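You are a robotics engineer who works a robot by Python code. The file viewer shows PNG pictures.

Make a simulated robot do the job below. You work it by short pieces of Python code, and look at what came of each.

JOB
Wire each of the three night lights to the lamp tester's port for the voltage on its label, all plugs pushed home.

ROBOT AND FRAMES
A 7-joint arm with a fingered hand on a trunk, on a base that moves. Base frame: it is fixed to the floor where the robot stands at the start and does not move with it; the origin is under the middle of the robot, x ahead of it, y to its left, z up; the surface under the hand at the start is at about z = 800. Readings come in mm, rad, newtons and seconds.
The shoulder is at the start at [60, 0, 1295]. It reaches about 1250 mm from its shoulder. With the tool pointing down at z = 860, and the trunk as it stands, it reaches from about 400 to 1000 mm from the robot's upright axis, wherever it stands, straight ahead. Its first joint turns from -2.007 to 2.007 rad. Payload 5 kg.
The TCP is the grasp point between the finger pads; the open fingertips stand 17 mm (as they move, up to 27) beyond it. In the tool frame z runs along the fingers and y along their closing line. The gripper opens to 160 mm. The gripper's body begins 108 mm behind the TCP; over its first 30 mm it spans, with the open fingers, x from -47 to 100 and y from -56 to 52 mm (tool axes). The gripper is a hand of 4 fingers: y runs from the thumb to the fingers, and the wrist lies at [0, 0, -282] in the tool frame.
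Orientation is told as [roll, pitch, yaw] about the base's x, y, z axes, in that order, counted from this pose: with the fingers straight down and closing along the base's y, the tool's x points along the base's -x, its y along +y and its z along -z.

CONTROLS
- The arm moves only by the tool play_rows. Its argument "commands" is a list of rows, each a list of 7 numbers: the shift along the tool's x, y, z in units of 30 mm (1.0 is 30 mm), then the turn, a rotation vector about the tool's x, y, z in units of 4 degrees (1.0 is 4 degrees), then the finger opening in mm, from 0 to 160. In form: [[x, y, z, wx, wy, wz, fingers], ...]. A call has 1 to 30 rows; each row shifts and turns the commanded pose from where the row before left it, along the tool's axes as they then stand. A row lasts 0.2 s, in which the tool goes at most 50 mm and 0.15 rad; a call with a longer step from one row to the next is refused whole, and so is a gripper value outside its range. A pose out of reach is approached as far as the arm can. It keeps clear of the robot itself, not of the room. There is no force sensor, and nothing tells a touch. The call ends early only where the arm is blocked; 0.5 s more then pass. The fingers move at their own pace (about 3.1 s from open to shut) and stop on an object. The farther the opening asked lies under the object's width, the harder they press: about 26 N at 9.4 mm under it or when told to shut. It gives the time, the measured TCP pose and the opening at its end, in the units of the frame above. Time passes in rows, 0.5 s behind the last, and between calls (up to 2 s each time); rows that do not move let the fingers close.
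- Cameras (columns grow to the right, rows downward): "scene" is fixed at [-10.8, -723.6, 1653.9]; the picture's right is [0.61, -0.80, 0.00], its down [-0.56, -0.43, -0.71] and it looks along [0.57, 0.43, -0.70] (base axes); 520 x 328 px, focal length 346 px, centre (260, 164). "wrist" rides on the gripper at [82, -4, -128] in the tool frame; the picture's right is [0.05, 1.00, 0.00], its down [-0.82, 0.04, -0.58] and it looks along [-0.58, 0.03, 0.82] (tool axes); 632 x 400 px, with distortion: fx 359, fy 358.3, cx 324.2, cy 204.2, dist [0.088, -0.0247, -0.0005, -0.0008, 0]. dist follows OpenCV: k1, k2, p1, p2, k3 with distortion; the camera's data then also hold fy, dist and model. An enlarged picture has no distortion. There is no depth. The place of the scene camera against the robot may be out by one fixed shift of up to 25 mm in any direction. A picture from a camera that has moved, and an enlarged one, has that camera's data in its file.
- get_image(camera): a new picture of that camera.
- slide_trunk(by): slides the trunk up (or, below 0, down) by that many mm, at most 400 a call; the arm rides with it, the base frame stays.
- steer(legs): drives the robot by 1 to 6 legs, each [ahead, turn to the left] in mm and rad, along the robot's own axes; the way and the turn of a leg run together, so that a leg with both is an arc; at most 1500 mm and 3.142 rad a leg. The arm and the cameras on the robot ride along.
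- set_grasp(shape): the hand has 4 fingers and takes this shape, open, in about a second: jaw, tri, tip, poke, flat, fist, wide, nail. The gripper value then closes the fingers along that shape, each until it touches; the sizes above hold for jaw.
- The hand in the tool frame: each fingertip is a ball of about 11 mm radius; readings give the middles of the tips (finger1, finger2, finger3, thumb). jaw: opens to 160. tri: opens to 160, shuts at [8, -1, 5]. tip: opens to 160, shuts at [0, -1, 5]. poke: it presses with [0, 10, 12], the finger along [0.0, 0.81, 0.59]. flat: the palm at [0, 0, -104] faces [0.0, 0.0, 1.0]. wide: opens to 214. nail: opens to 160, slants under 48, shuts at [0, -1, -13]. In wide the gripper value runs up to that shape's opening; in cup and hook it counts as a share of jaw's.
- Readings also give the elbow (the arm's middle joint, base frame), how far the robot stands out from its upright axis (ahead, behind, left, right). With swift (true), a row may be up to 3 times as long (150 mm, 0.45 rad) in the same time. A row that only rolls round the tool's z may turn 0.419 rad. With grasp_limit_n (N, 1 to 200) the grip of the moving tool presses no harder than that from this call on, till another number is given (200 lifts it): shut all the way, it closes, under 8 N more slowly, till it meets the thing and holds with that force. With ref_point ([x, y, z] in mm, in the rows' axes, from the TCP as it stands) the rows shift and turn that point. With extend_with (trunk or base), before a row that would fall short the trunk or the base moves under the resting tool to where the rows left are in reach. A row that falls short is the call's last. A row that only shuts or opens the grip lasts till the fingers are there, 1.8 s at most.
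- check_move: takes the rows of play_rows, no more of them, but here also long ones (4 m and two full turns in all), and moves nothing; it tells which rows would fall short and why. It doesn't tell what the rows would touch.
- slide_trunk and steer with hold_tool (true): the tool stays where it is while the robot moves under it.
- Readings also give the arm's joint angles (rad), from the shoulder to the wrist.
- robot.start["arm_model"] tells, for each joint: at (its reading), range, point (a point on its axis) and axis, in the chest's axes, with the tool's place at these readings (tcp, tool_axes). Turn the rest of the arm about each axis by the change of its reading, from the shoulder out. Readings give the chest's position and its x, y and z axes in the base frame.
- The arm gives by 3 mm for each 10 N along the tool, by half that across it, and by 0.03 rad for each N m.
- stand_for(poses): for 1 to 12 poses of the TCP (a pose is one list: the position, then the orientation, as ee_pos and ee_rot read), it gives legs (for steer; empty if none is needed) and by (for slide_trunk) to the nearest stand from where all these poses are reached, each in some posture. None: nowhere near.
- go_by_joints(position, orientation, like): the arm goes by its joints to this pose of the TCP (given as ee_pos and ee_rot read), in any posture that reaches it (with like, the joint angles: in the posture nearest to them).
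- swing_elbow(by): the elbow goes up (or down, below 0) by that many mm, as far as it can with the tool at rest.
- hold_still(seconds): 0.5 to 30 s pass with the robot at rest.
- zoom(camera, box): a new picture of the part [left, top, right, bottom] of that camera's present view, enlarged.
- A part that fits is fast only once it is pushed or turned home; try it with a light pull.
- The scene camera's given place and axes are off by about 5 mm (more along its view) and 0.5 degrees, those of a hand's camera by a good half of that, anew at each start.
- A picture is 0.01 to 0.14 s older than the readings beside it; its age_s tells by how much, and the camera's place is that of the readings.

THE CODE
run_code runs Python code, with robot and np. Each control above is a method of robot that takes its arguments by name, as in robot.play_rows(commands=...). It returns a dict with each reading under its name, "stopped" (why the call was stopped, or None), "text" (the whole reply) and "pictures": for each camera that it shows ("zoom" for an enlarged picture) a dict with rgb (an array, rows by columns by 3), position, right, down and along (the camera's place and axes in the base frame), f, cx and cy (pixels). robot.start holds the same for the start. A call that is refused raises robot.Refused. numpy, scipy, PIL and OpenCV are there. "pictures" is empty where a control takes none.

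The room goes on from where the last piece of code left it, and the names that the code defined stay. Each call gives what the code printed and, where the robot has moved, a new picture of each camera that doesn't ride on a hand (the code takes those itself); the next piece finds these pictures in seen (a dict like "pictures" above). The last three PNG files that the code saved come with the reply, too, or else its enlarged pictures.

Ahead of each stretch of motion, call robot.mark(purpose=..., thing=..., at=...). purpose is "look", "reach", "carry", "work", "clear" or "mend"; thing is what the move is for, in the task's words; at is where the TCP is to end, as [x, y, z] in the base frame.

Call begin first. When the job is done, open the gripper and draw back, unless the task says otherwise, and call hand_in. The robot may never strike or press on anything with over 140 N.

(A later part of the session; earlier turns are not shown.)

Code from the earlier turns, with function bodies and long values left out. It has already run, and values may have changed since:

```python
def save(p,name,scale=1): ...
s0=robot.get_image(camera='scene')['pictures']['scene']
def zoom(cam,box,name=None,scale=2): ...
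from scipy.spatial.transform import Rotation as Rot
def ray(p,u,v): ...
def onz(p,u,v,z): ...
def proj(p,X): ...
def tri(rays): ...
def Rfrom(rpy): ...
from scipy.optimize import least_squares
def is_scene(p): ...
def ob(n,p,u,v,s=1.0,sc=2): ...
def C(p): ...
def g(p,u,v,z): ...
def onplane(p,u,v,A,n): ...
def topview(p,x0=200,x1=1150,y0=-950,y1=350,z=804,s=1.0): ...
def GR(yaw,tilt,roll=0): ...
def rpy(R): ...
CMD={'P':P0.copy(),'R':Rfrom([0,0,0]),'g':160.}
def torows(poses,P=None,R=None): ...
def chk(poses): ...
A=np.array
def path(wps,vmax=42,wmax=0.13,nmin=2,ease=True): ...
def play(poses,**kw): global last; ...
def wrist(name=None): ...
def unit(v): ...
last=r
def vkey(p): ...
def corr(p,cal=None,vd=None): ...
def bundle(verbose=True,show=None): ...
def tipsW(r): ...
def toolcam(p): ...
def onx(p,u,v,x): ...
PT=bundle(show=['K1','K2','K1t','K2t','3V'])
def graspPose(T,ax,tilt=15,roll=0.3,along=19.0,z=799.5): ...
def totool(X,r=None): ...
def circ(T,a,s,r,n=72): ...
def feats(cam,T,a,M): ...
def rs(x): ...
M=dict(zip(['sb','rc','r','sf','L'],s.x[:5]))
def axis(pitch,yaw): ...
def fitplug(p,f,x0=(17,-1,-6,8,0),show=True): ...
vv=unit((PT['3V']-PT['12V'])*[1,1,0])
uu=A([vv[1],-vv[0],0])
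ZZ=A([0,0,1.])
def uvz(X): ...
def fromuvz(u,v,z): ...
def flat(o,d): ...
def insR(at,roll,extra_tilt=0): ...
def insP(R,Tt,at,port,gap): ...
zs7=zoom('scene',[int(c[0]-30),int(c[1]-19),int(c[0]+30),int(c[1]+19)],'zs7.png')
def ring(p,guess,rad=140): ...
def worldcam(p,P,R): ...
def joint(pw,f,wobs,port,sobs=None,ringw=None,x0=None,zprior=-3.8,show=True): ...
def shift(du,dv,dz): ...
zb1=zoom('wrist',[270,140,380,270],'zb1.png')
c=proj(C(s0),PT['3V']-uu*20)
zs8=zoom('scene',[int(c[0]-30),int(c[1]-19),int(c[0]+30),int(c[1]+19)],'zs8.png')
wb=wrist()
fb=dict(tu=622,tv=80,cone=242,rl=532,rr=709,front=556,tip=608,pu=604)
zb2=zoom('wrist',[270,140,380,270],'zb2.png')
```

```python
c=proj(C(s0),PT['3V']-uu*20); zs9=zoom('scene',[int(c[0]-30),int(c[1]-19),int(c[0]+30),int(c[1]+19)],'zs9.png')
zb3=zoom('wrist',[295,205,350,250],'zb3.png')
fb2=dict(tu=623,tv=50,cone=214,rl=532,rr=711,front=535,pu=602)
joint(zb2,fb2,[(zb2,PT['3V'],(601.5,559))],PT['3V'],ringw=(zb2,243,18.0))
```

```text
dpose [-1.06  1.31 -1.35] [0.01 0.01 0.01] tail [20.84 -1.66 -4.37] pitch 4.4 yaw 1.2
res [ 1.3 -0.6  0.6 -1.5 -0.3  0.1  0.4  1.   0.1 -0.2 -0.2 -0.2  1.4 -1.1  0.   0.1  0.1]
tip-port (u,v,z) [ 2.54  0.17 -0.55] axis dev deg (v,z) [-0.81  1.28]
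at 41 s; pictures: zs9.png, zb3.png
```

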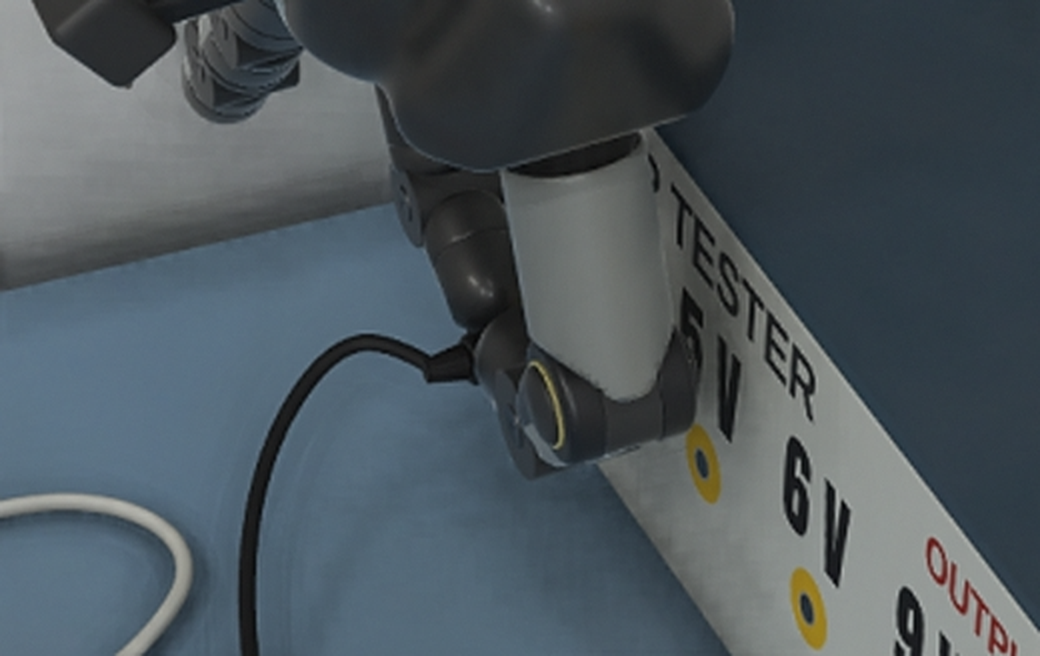

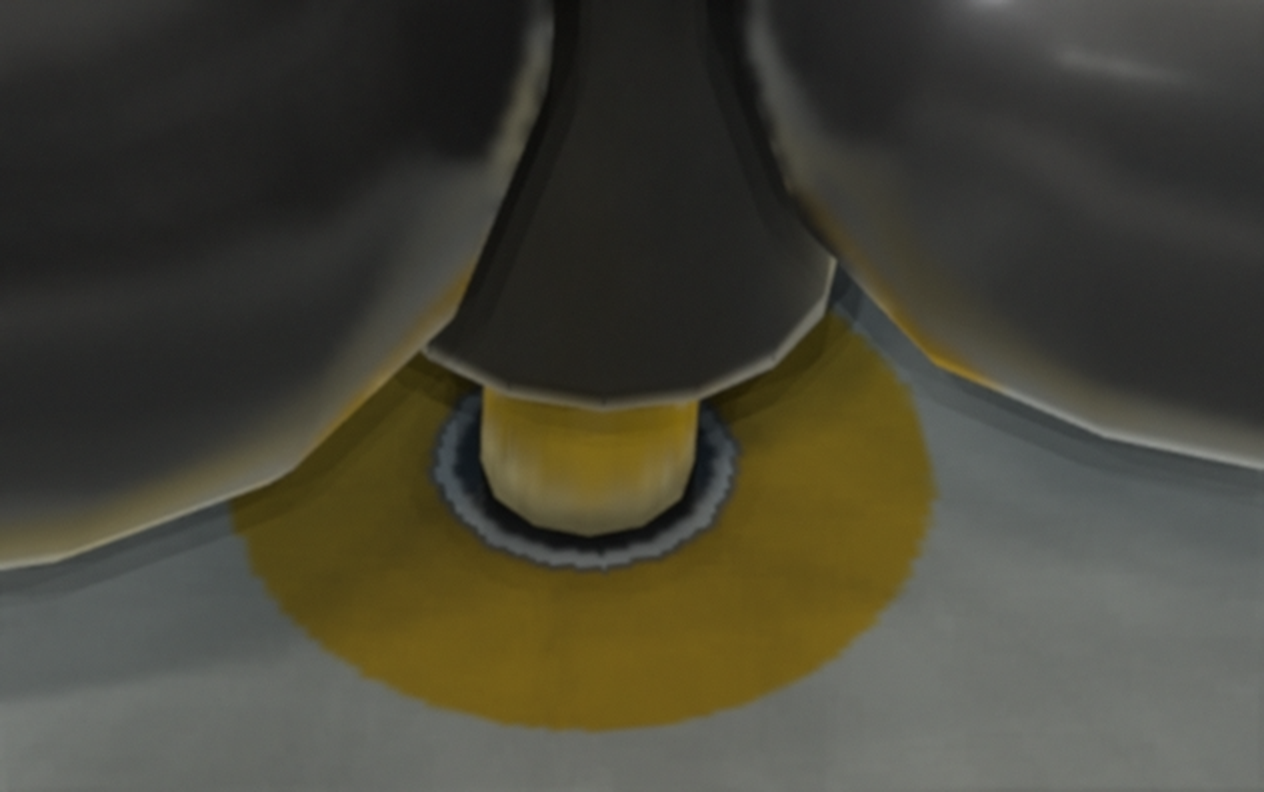

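```python
def pivot(P,R,pt_tool,dR):
    R2=dR@R; return P+R@pt_tool-R2@pt_tool,R2
PV=A([0,-1.,-4.])
P1,R1=pivot(shift(8,0,0),CMD['R'],PV,Rot.from_rotvec(-CMD['R'][:,1]*np.radians(3.5)).as_matrix())
ps=[(CMD['P'],CMD['R'],0)]*2+path([(P1,R1,0)],vmax=1.8,ease=False)
r=play(ps,grasp_limit_n=24)
zb4=zoom('wrist',[270,130,380,260],'zb4.png')
zs10=zoom('scene',[int(c[0]-30),int(c[1]-19),int(c[0]+30),int(c[1]+19)],'zs10.png')
```

```text
t 42.7 pos [896.9 -85.6 836.8] err [-4.08  2.68 -2.45] rot err deg [ 0.2   0.49 -0.13] grip 1.3
tips [[30.0, 95.3, 4.2], [0.6, 11.8, -10.9], [-29.5, 95.5, 3.2], [-0.2, -15.0, -13.4]] q [0.286, 1.178, 0.264, 1.34, -0.351, 0.459, -0.885] elbow [521.2, -122.9, 1447.3] chest [-0.2, 1.1, 1295.3]
at 43 s; pictures: scene, zb4.png, zs10.png
```

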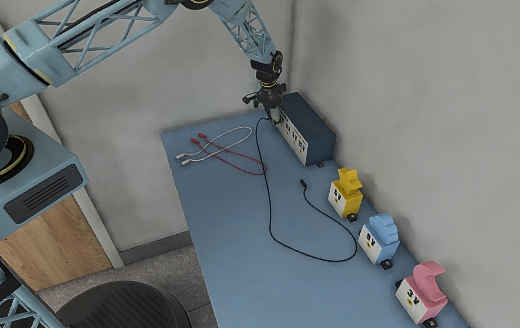

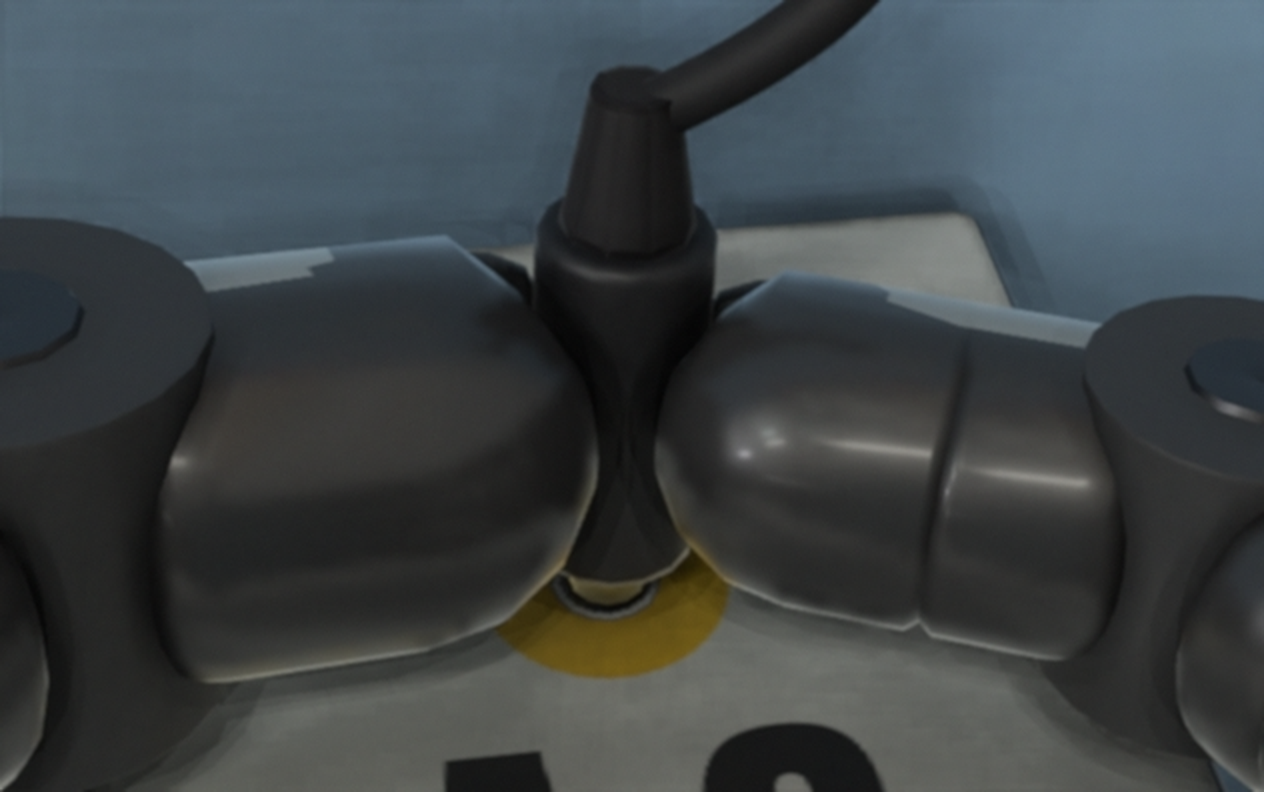

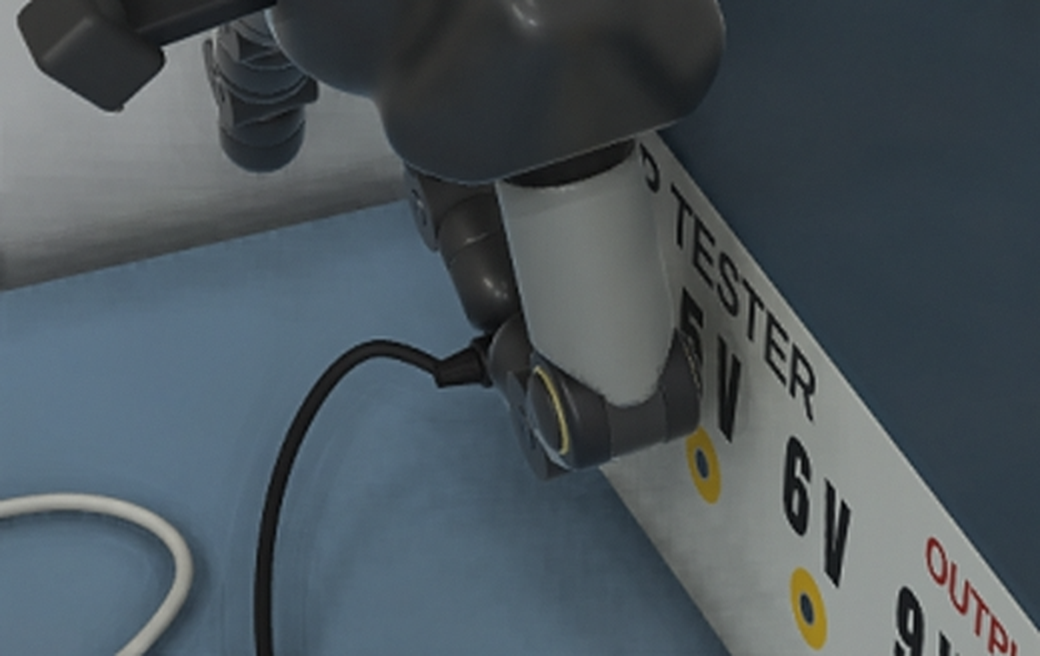

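```python
fb4=dict(tu=631,tv=91,cone=255,rl=536,rr=717,front=584,pu=607)
CMDs=dict(CMD); CMD['P']=A(last['ee_pos']); CMD['R']=Rfrom(last['ee_rot'])
joint(zb4,fb4,[(zb4,PT['3V'],(606.5,584))],PT['3V'],ringw=(zb4,245,18.0))
joint(zb4,fb4,[(zb4,PT['3V'],(606.5,584))],PT['3V'],ringw=(zb4,245,18.0),sobs=[(zs10,0,(438,374),(603.5,327))])
CMD.update(CMDs)
for z_,uv in [(zs7,(316,392)),(zs8,(402,373)),(zs9,(428,369)),(zs10,(438,374))]:
    d0=A(uv)-A([603.5,327]); 
    s=least_squares(lambda x:(proj(C(z_),PT['3V']+uu*x[0]+ZZ*x[1])-proj(C(z_),PT['3V']))*2-d0,[-45,0]); print('tail u,z if v=0',s.x)
zb5=zoom('wrist',[295,200,350,245],'zb5.png')
```

```text
dpose [-0.91  2.31  0.01] [-0.01  0.    0.02] tail [22.07 -1.33 -4.1 ] pitch 3.5 yaw 1.1
res [ 0.6 -0.9  0.9 -0.7 -0.1  0.1  0.2  1.1  0.2 -0.1  0.3  0.3  2.   0.  -0.   0.   0.1]
tip-port (u,v,z) [ 4.48 -0.02  0.49] axis dev deg (v,z) [-1.84  5.09]
dpose [-0.63  2.36 -0.16] [0.02 0.04 0.01] tail [22.05 -1.32 -4.09] pitch 3.6 yaw 1.1
res [ 0.6 -0.7  1.1 -0.7 -0.   0.1  0.2  1.1  0.1 -0.5  0.6 -0.9  1.   0.6  2.  -0.1  0.1  0.2  0. ]
tip-port (u,v,z) [4.79 0.02 0.25] axis dev deg (v,z) [-1.86  4.99]
tail u,z if v=0 [-70.63   1.07]
tail u,z if v=0 [-49.72   0.63]
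tail u,z if v=0 [-43.35   0.01]
tail u,z if v=0 [-40.87  -2.07]
at 43 s; pictures: zb5.png
```

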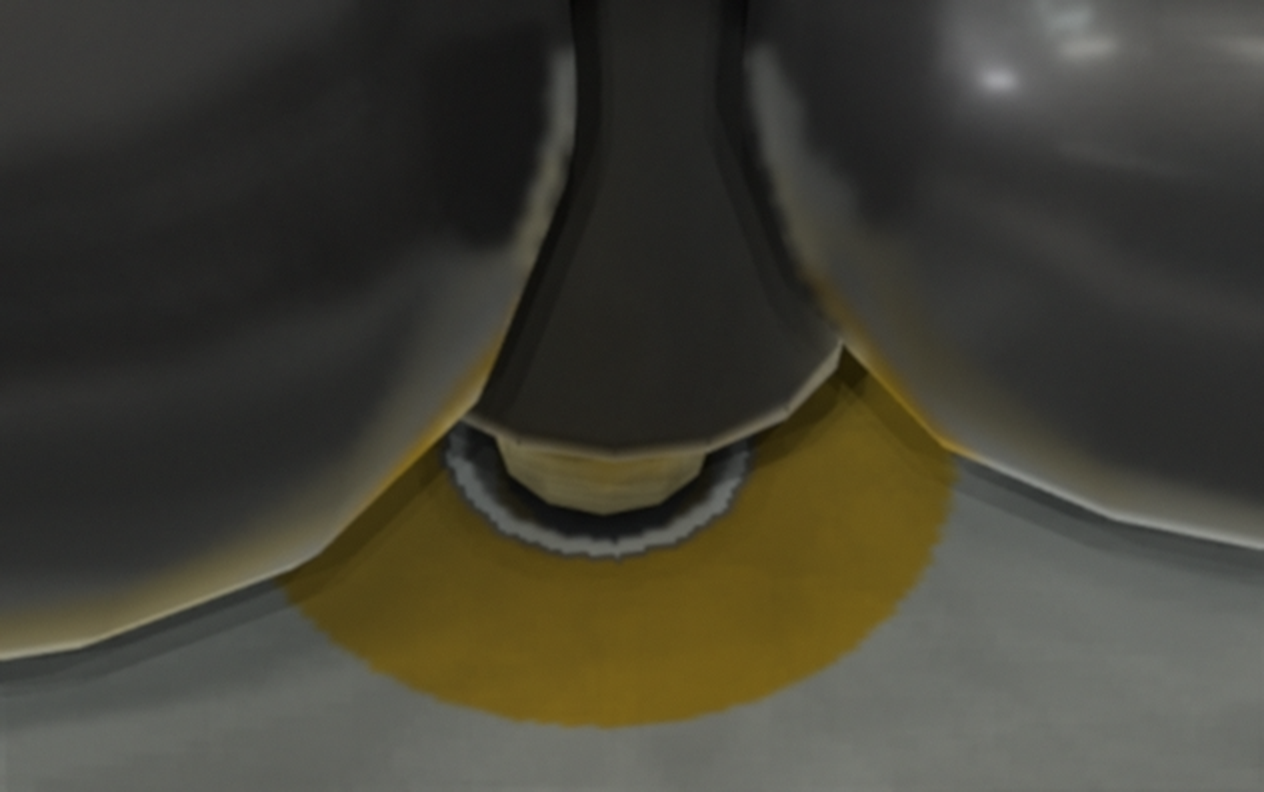

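```python
Tt=A([22.05,-1.4,-4.1]); at=axis(3.8,1.1)
BIAS=A([-0.9,2.3,-0.9])   # true minus commanded pose near this port (u,v,z), from the fits
Ri=insR(at,9); 
def aim(port,depth,dz=0,dv=0): return insP(Ri,Tt,at,port,-depth)-fromuvz(*BIAS)+ZZ*dz+vv*dv
print(uvz(aim(PT['3V'],9.6)-CMD['P']))
r=play(path([(aim(PT['3V'],8,0.5),Ri,0),(aim(PT['3V'],12,0.8),Ri,0)],vmax=1.5,wmax=0.025,ease=False)+[(aim(PT['3V'],12,0.8),Ri,0)])
zb6=zoom('wrist',[270,130,380,260],'zb6.png')
zs11=zoom('scene',[int(c[0]-30),int(c[1]-19),int(c[0]+30),int(c[1]+19)],'zs11.png')
print('lag uvz',uvz(A(last['ee_pos'])-CMD['P']))
```

```text
[-0.15 -0.46  0.15]
t 44.9 pos [900.2 -87.8 837.8] err [-2.47  2.04 -2.4 ] rot err deg [ 0.11  0.31 -0.29] grip 1.2
tips [[30.2, 93.8, 3.5], [0.6, 11.8, -10.9], [-29.5, 95.5, 3.2], [0.0, -14.8, -13.4]] q [0.333, 1.223, 0.335, 1.244, -0.328, 0.609, -0.969] elbow [521.3, -142.3, 1427.7] chest [-0.2, 0.6, 1295.3]
lag uvz [-3.17  0.47 -2.4 ]
at 45 s; pictures: scene, zb6.png, zs11.png
```

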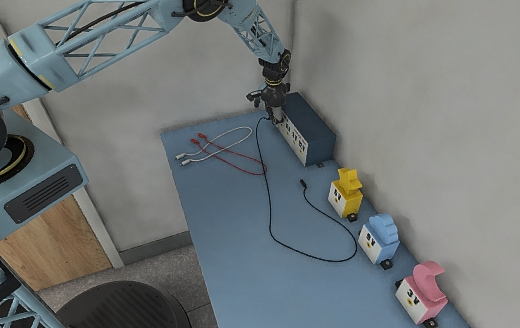

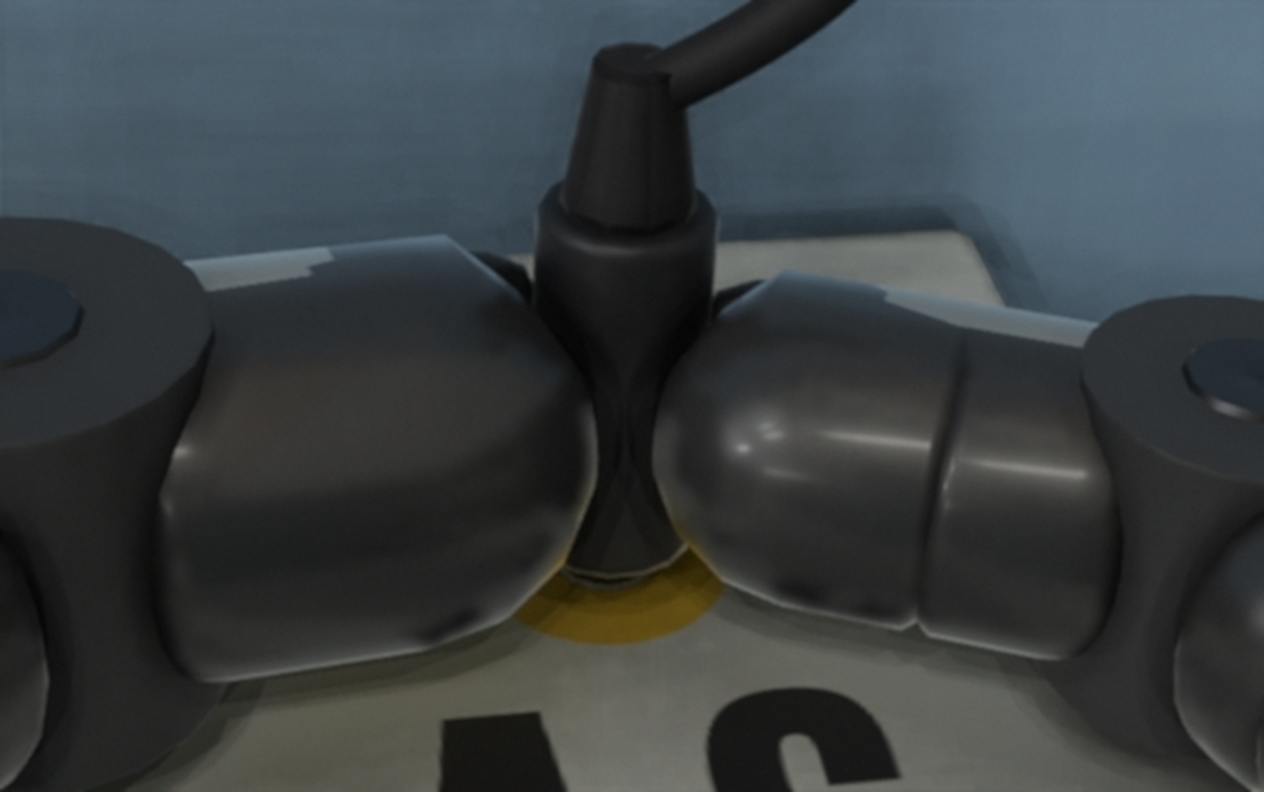

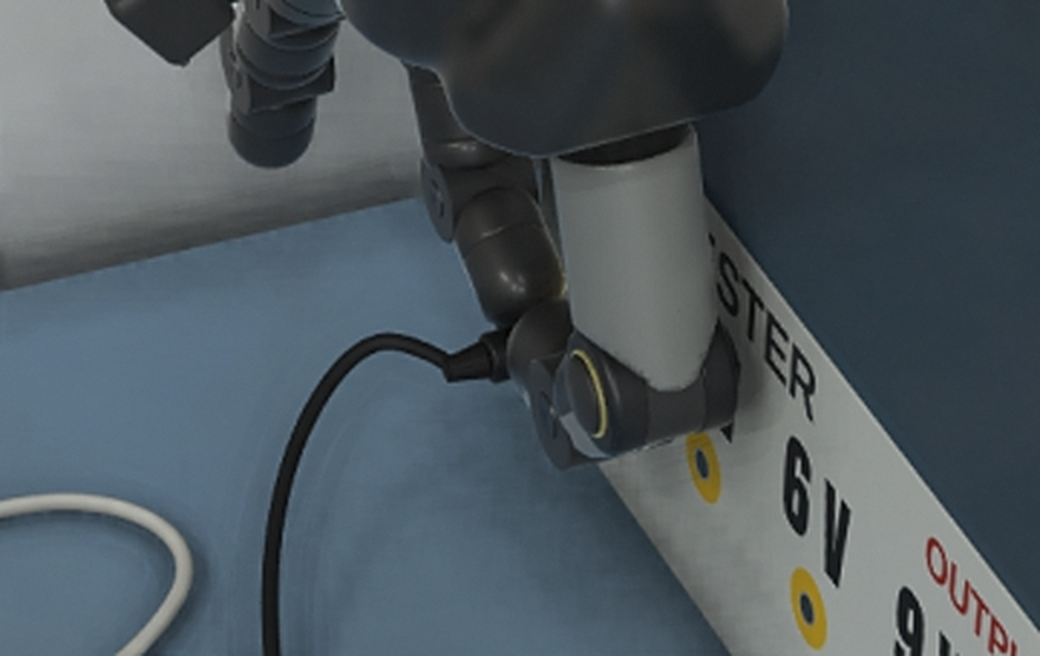

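```python
def jointL(*a,**k):
    s=dict(CMD); CMD['P']=A(last['ee_pos']); CMD['R']=Rfrom(last['ee_rot'])
    try: return joint(*a,**k)
    finally: CMD.update(s)
fb6=dict(tu=633,tv=64,cone=230,rl=536,rr=719,front=578,pu=608)
jointL(zb6,fb6,[(zb6,PT['3V'],(606,547))],PT['3V'],sobs=[(zs11,0,(447,369),(603.5,327))])
s=least_squares(lambda x:(proj(C(zs11),PT['3V']+uu*x[0]+ZZ*x[1])-proj(C(zs11),PT['3V']))*2-(A([447,369])-A([603.5,327])),[-45,0]); print('tail u,z if v=0',s.x)
print(uvz(tipsW(last)))
zb7=zoom('wrist',[295,195,350,240],'zb7.png')
wc=wrist('wc.png')
```

```text
dpose [-0.92  2.28 -0.1 ] [-0.01 -0.02  0.02] tail [23.38 -1.32 -3.08] pitch -0.2 yaw 1.1
res [ 0.3 -0.7  0.4 -0.2 -0.2  0.1  0.1  0.6  0.2  0.1  0.4 -0.5  0.3  2.  -0.1 -0.1 -0.1  0.1]
tip-port (u,v,z) [7.47 0.12 1.14] axis dev deg (v,z) [-0.89  3.63]
tail u,z if v=0 [-38.67  -1.27]
[[788.62 483.95 847.18]
 [815.22 399.75 850.35]
 [848.21 483.54 851.14]
 [815.   373.07 848.72]]
at 45 s; pictures: zb7.png, wc.png
```

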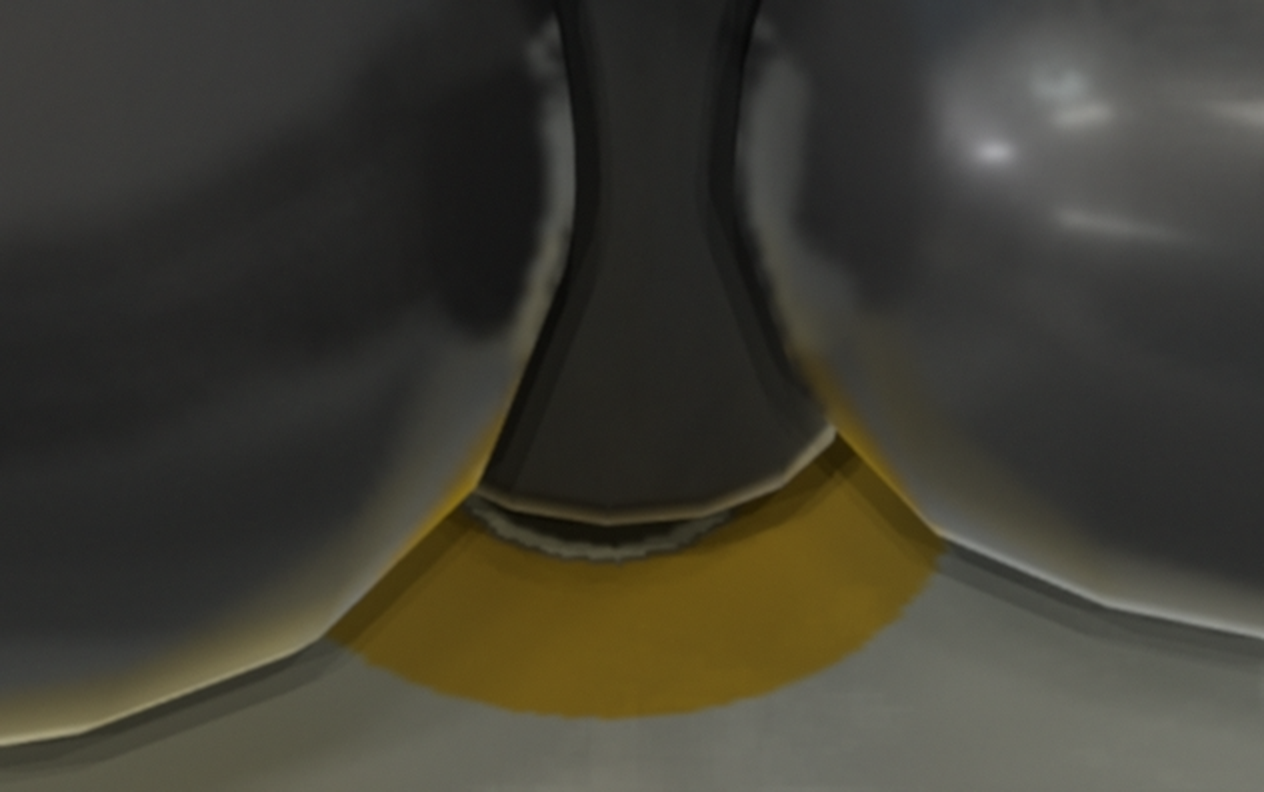

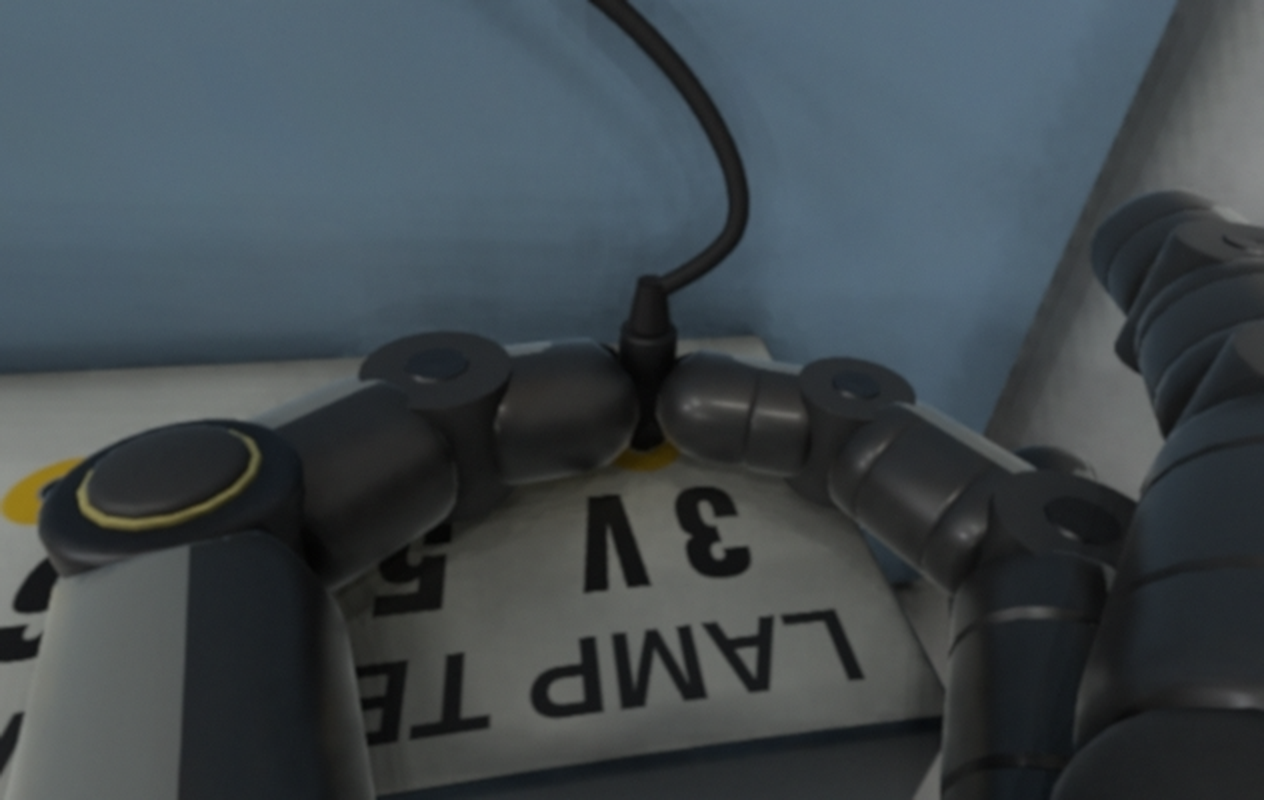

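```python
Pq=CMD['P'].copy(); Rq=CMD['R'].copy()
R0i=insR(axis(0.5,1.1),9)
Pa=Pq-uu*3.5
Pb,_=pivot(Pa-uu*9.5,Rq,PV,R0i@Rq.T)
ps=[(Pa,Rq,0),(Pa,Rq,11)]+[(Pa-uu*0.5,Rq,11)]
CMD0=dict(CMD); CMD.update(P=ps[-1][0],R=Rq,g=11); ps+=path([(Pb,R0i,11)],vmax=3.5,wmax=0.03); CMD.update(CMD0)
ps+=[(Pb,R0i,0)]*3
r=play(ps,grasp_limit_n=24)
print('lag uvz',uvz(A(last['ee_pos'])-CMD['P']))
zb8=zoom('wrist',[270,130,380,260],'zb8.png')
zs12=zoom('scene',[int(c[0]-30),int(c[1]-19),int(c[0]+30),int(c[1]+19)],'zs12.png')
```

```text
t 48.9 pos [891.9 -82.2 840.9] err [0.56 0.8  0.71] rot err deg [-0.06  0.01 -0.17] grip 2.1
tips [[30.3, 103.7, 0.9], [0.6, 11.8, -10.9], [-29.3, 100.5, 3.0], [0.0, -14.8, -13.4]] q [0.347, 1.232, 0.36, 1.227, -0.314, 0.67, -0.995] elbow [521.7, -149.9, 1424.9] chest [0.8, 0.6, 1294.2]
lag uvz [0.06 0.97 0.71]
at 49 s; pictures: scene, zb8.png, zs12.png
```

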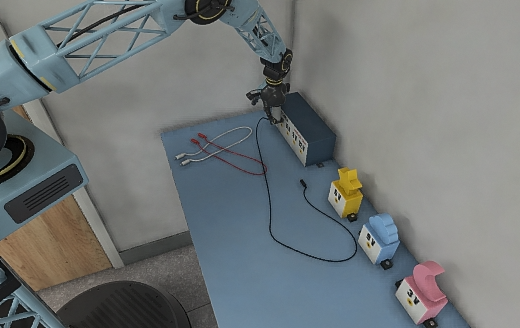

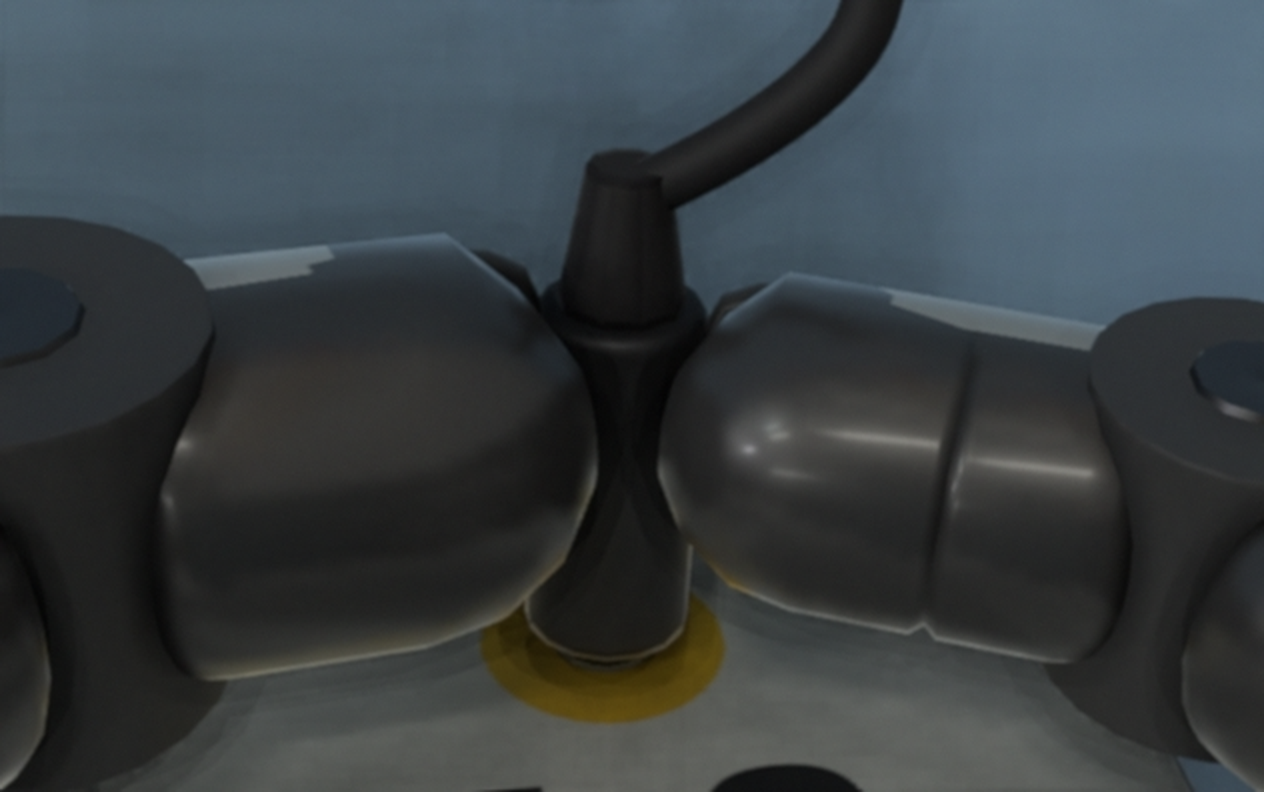

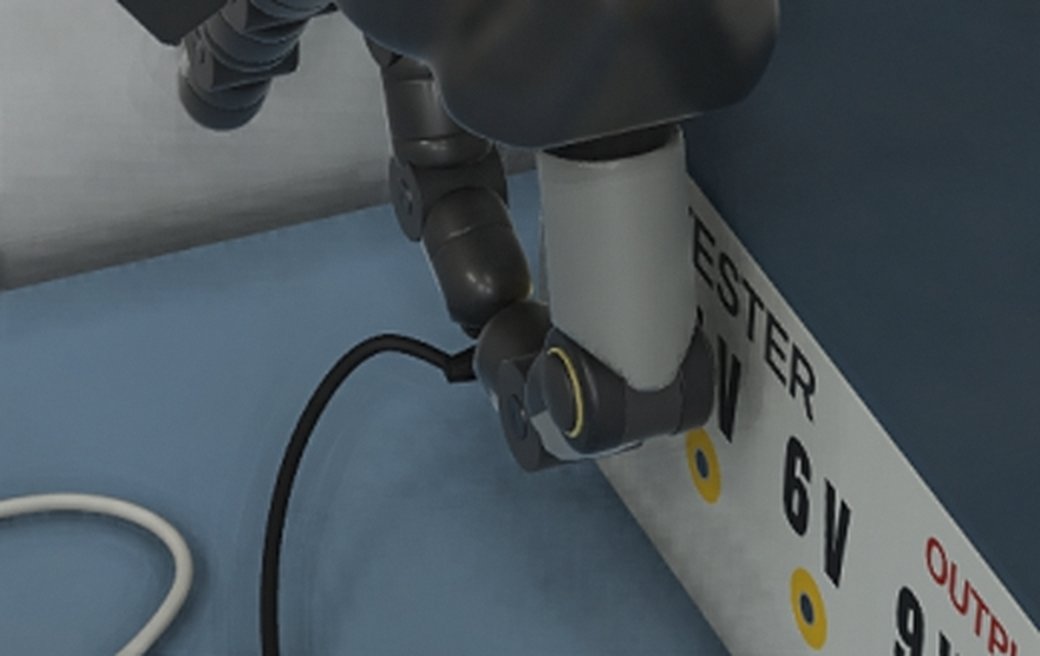

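```python
fb8=dict(tu=624,tv=168,cone=328,rl=541,rr=707,front=659,pu=605)
jointL(zb8,fb8,[(zb8,PT['3V'],(603,627))],PT['3V'],sobs=[(zs12,0,(447,369),(603.5,327))],ringw=(zb8,243,18.0))
r=play(path([(shift(6.5,0,0.8),CMD['R'],0)],vmax=1.7,ease=False))
print('lag uvz',uvz(A(last['ee_pos'])-CMD['P']))
zb9=zoom('wrist',[270,130,380,260],'zb9.png')
zs13=zoom('scene',[int(c[0]-30),int(c[1]-19),int(c[0]+30),int(c[1]+19)],'zs13.png')
```

```text
dpose [ 0.43  1.39 -1.41] [-0.02 -0.04  0.04] tail [14.85 -1.2  -0.72] pitch -2.2 yaw 1.3
res [ 1.5 -0.1 -0.3 -3.3  1.1  0.2  0.5  2.5  0.3  0.4 -0.9  0.8 -1.3  0.9  0.8 -1.2 -0.1 -0.2  0.2]
tip-port (u,v,z) [7.52 0.21 1.17] axis dev deg (v,z) [-0.33  2.76]
t 50.0 pos [894.5 -82.3 840.2] err [-2.41  4.06 -0.79] rot err deg [ 0.06  0.21 -0.17] grip 1.2
tips [[29.8, 95.3, 3.5], [0.2, 12.1, -11.9], [-29.5, 94.8, 4.3], [0.0, -14.8, -13.4]] q [0.347, 1.237, 0.361, 1.213, -0.312, 0.681, -0.997] elbow [520.3, -147.9, 1418.7] chest [-0.1, -0.4, 1295.8]
lag uvz [-4.16  2.23 -0.79]
at 50 s; pictures: scene, zb9.png, zs13.png
```

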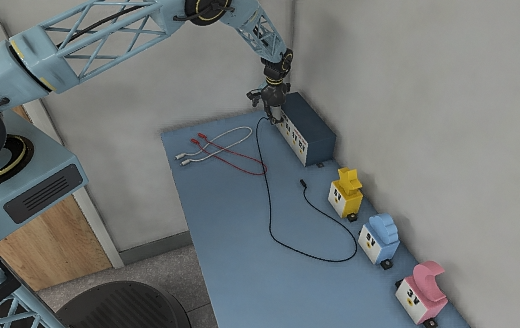

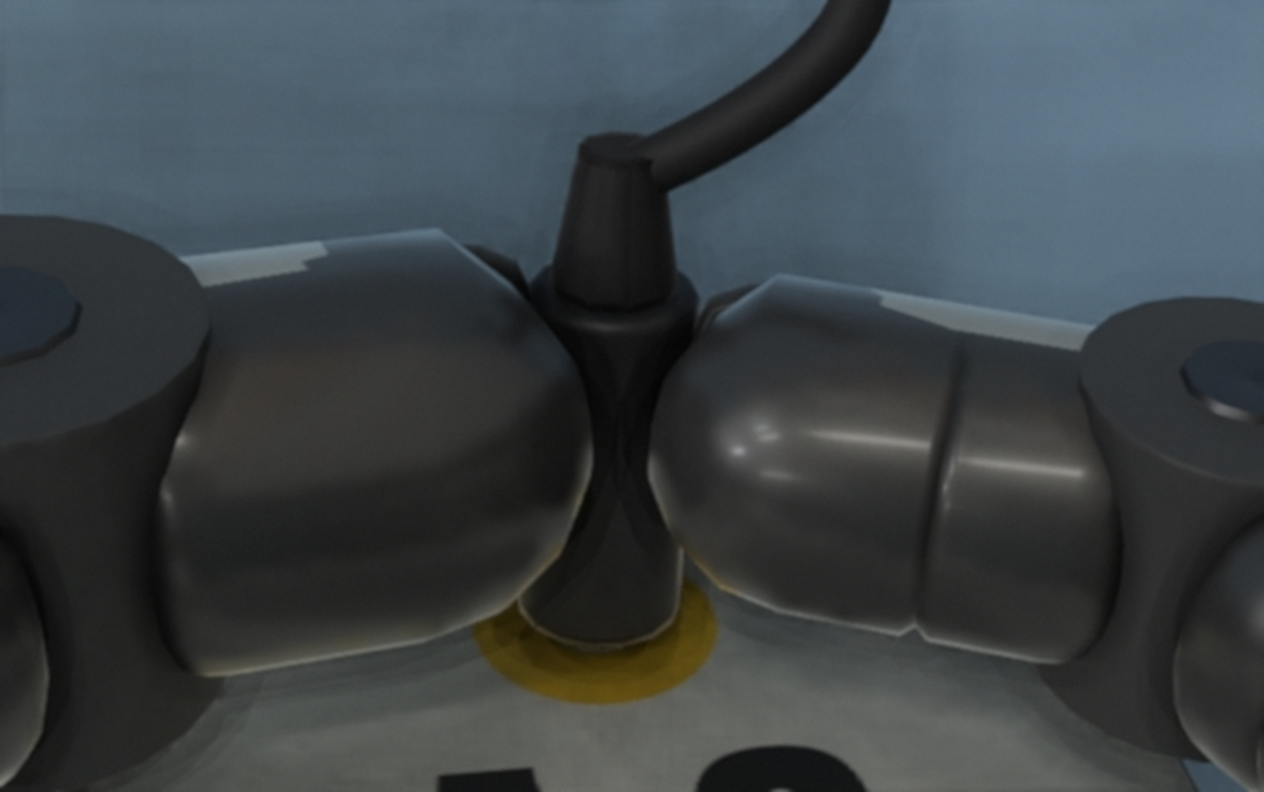

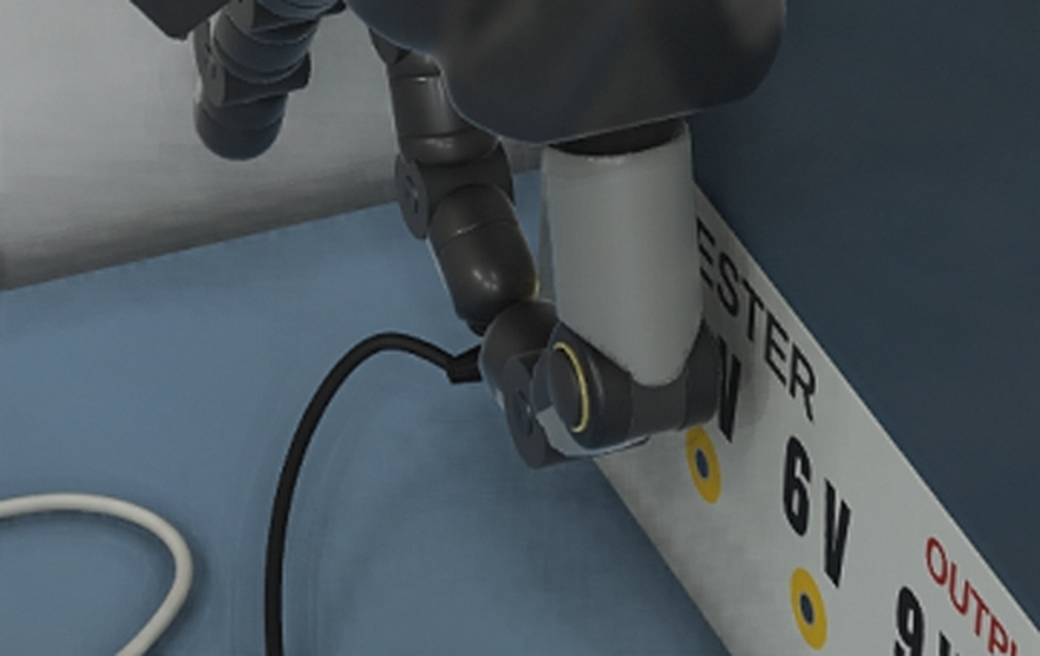

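```python
r=play([(shift(0,0,0.8),CMD['R'],0),(shift(0.5,-0.3,1.6),CMD['R'],0),(shift(1.0,-0.5,1.8),CMD['R'],0),(shift(1.5,-0.5,1.8),CMD['R'],0)],grasp_limit_n=200)
print('lag uvz',uvz(A(last['ee_pos'])-CMD['P']))
zb10=zoom('wrist',[270,130,380,260],'zb10.png')
zs14=zoom('scene',[int(c[0]-30),int(c[1]-19),int(c[0]+30),int(c[1]+19)],'zs14.png')
```

```text
t 50.9 pos [894.9 -85.  841.7] err [-3.04  2.56 -1.09] rot err deg [ 0.16  0.15 -0.17] grip 1.0
tips [[29.8, 95.3, 3.5], [0.2, 12.1, -11.9], [-29.5, 94.8, 4.3], [0.0, -14.8, -13.4]] q [0.347, 1.237, 0.363, 1.208, -0.311, 0.686, -1.0] elbow [519.5, -150.1, 1421.1] chest [0.2, -0.3, 1295.8]
lag uvz [-3.92  0.62 -1.09]
at 51 s; pictures: scene, zb10.png, zs14.png
```

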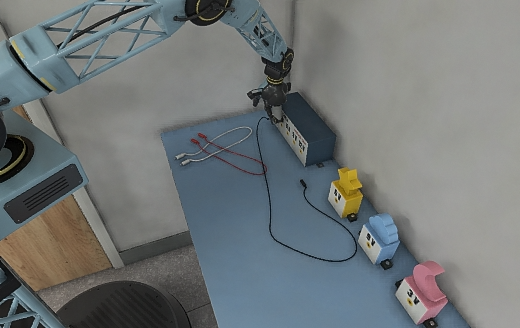

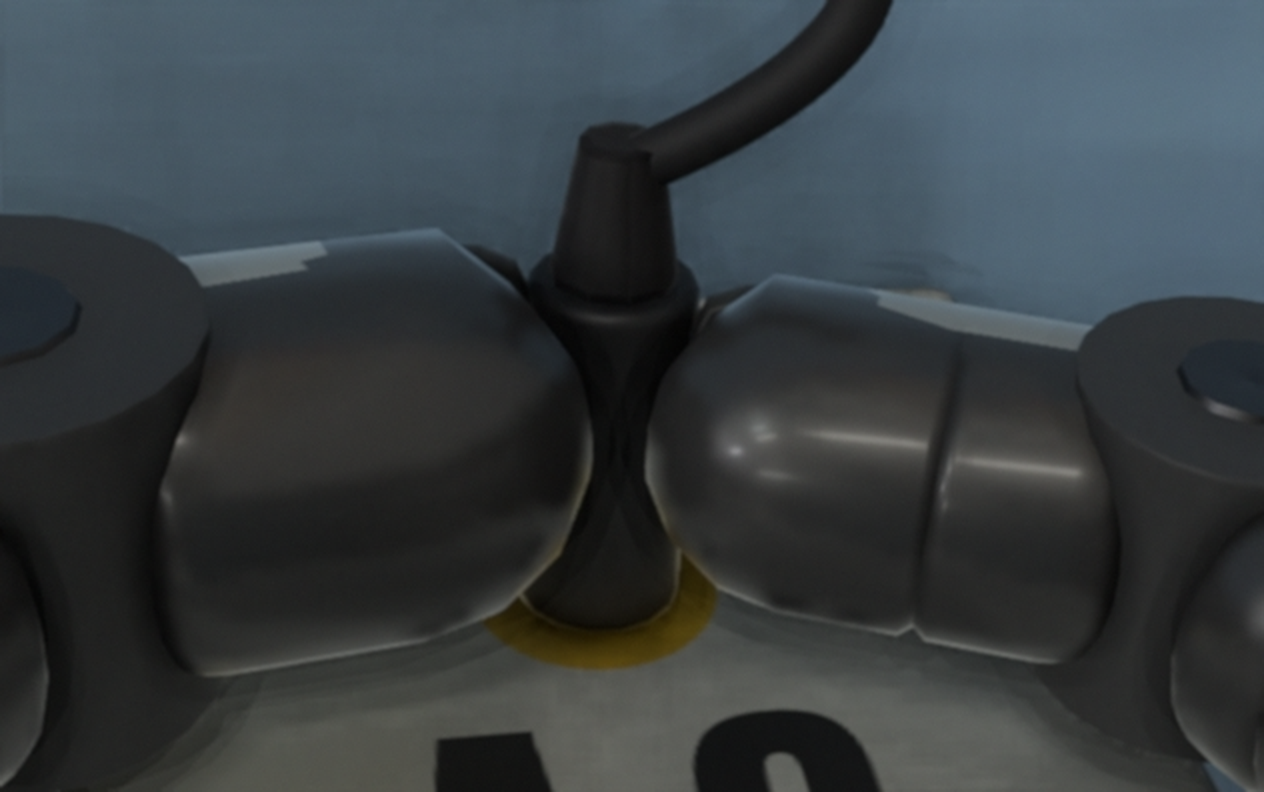

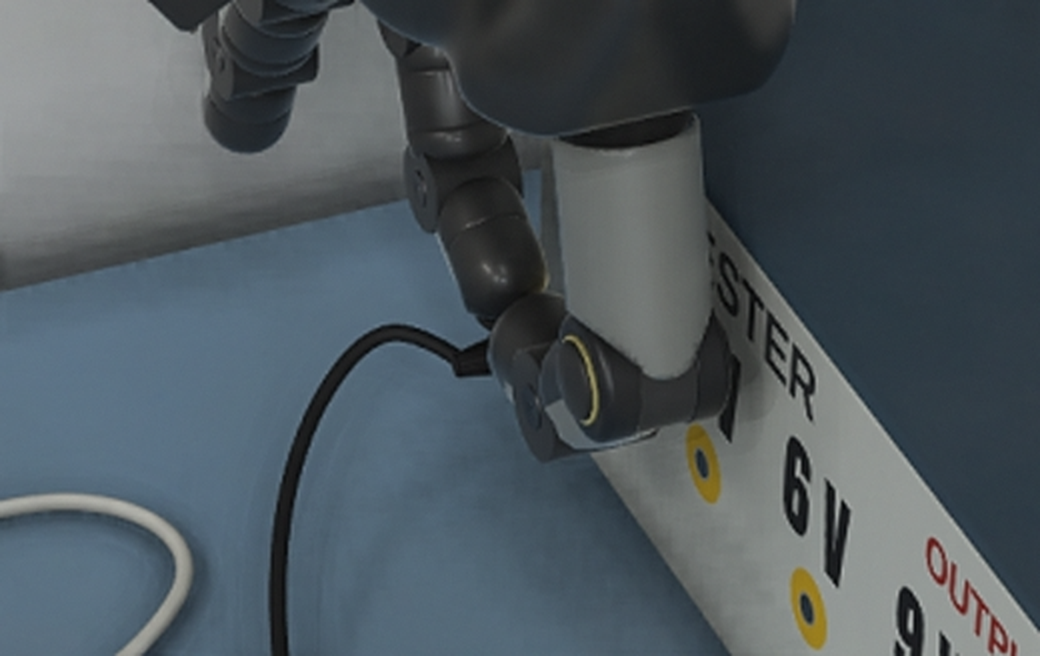

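```python
def tail_uz(z_,uv,puv,port):
    s=least_squares(lambda x:(proj(C(z_),port+uu*x[0]+ZZ*x[1])-proj(C(z_),port))*2-(A(uv)-A(puv)),[-45,0]); return s.x
print(tail_uz(zs14,(457,363),(603.5,327),PT['3V']))
zb11=zoom('wrist',[295,200,350,245],'zb11.png')
def gapfrom(p,port,front,ringbot):
    """gap between plug shoulder and panel from two rows in a wrist zoom"""
    cam=worldcam(p,A(last['ee_pos']),Rfrom(last['ee_rot']))
    rb=(proj(cam,circ(port,uu,0,9))*2)[:,1].max()
    f=lambda g_:(proj(cam,circ(port,uu,-g_,M['r']-0.3))*2)[:,1].max()
    gs=np.linspace(-2,8,101); return np.interp(ringbot-front,[rb-f(x) for x in gs],gs)
print('gap',gapfrom(zb10,PT['3V'],630,669),gapfrom(zb9,PT['3V'],647,703),gapfrom(zb8,PT['3V'],659,722))
```

```text
[-36.24  -0.26]
gap 0.748316489056209 2.3312208913164856 2.977670511703236
at 51 s; pictures: zb11.png
```

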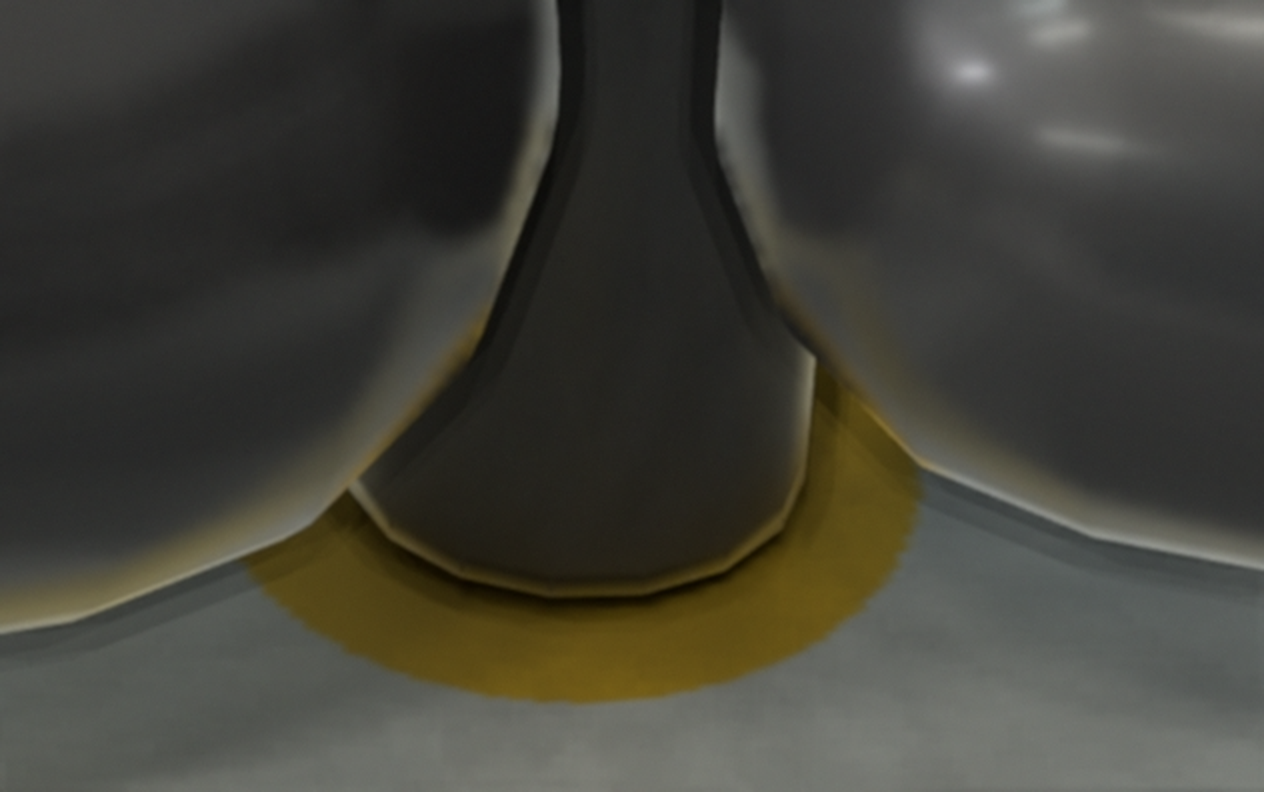

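```python
r=play([(shift(1,0,0.5),CMD['R'],0),(shift(2,0,0.7),CMD['R'],0)])
print('lag uvz',uvz(A(last['ee_pos'])-CMD['P']))
zb12=zoom('wrist',[295,200,350,245],'zb12.png')
r=play([(shift(-3,0,-0.6),CMD['R'],0),(shift(-6.0,0,-1.4),CMD['R'],0)])
print('lag uvz',uvz(A(last['ee_pos'])-CMD['P']))
zb13=zoom('wrist',[295,200,350,245],'zb13.png')
zs15=zoom('scene',[int(c[0]-30),int(c[1]-19),int(c[0]+30),int(c[1]+19)],'zs15.png')
```

```text
t 51.8 pos [900.5 -89.  843.5] err [ 0.85 -0.41  0.01] rot err deg [-0.01 -0.02 -0.34] grip 0.0
tips [[29.8, 95.3, 3.5], [0.0, 4.9, -14.8], [-29.5, 94.8, 4.3], [-0.3, -11.8, -14.9]] q [0.349, 1.241, 0.365, 1.194, -0.311, 0.693, -1.004] elbow [518.3, -150.4, 1417.5] chest [0.9, 1.4, 1294.5]
lag uvz [0.94 0.09 0.01]
t 52.7 pos [895.6 -85.3 842.5] err [1.09 0.19 0.41] rot err deg [-0.01 -0.02 -0.34] grip 0.0
tips [[29.7, 97.0, 3.4], [0.0, 4.9, -14.8], [-29.5, 95.9, 4.1], [-0.5, -12.3, -13.9]] q [0.349, 1.234, 0.361, 1.216, -0.312, 0.679, -0.998] elbow [521.2, -152.9, 1420.8] chest [0.7, 1.3, 1294.5]
lag uvz [0.83 0.73 0.41]
at 53 s; pictures: scene, zb12.png, zb13.png, zs15.png
```

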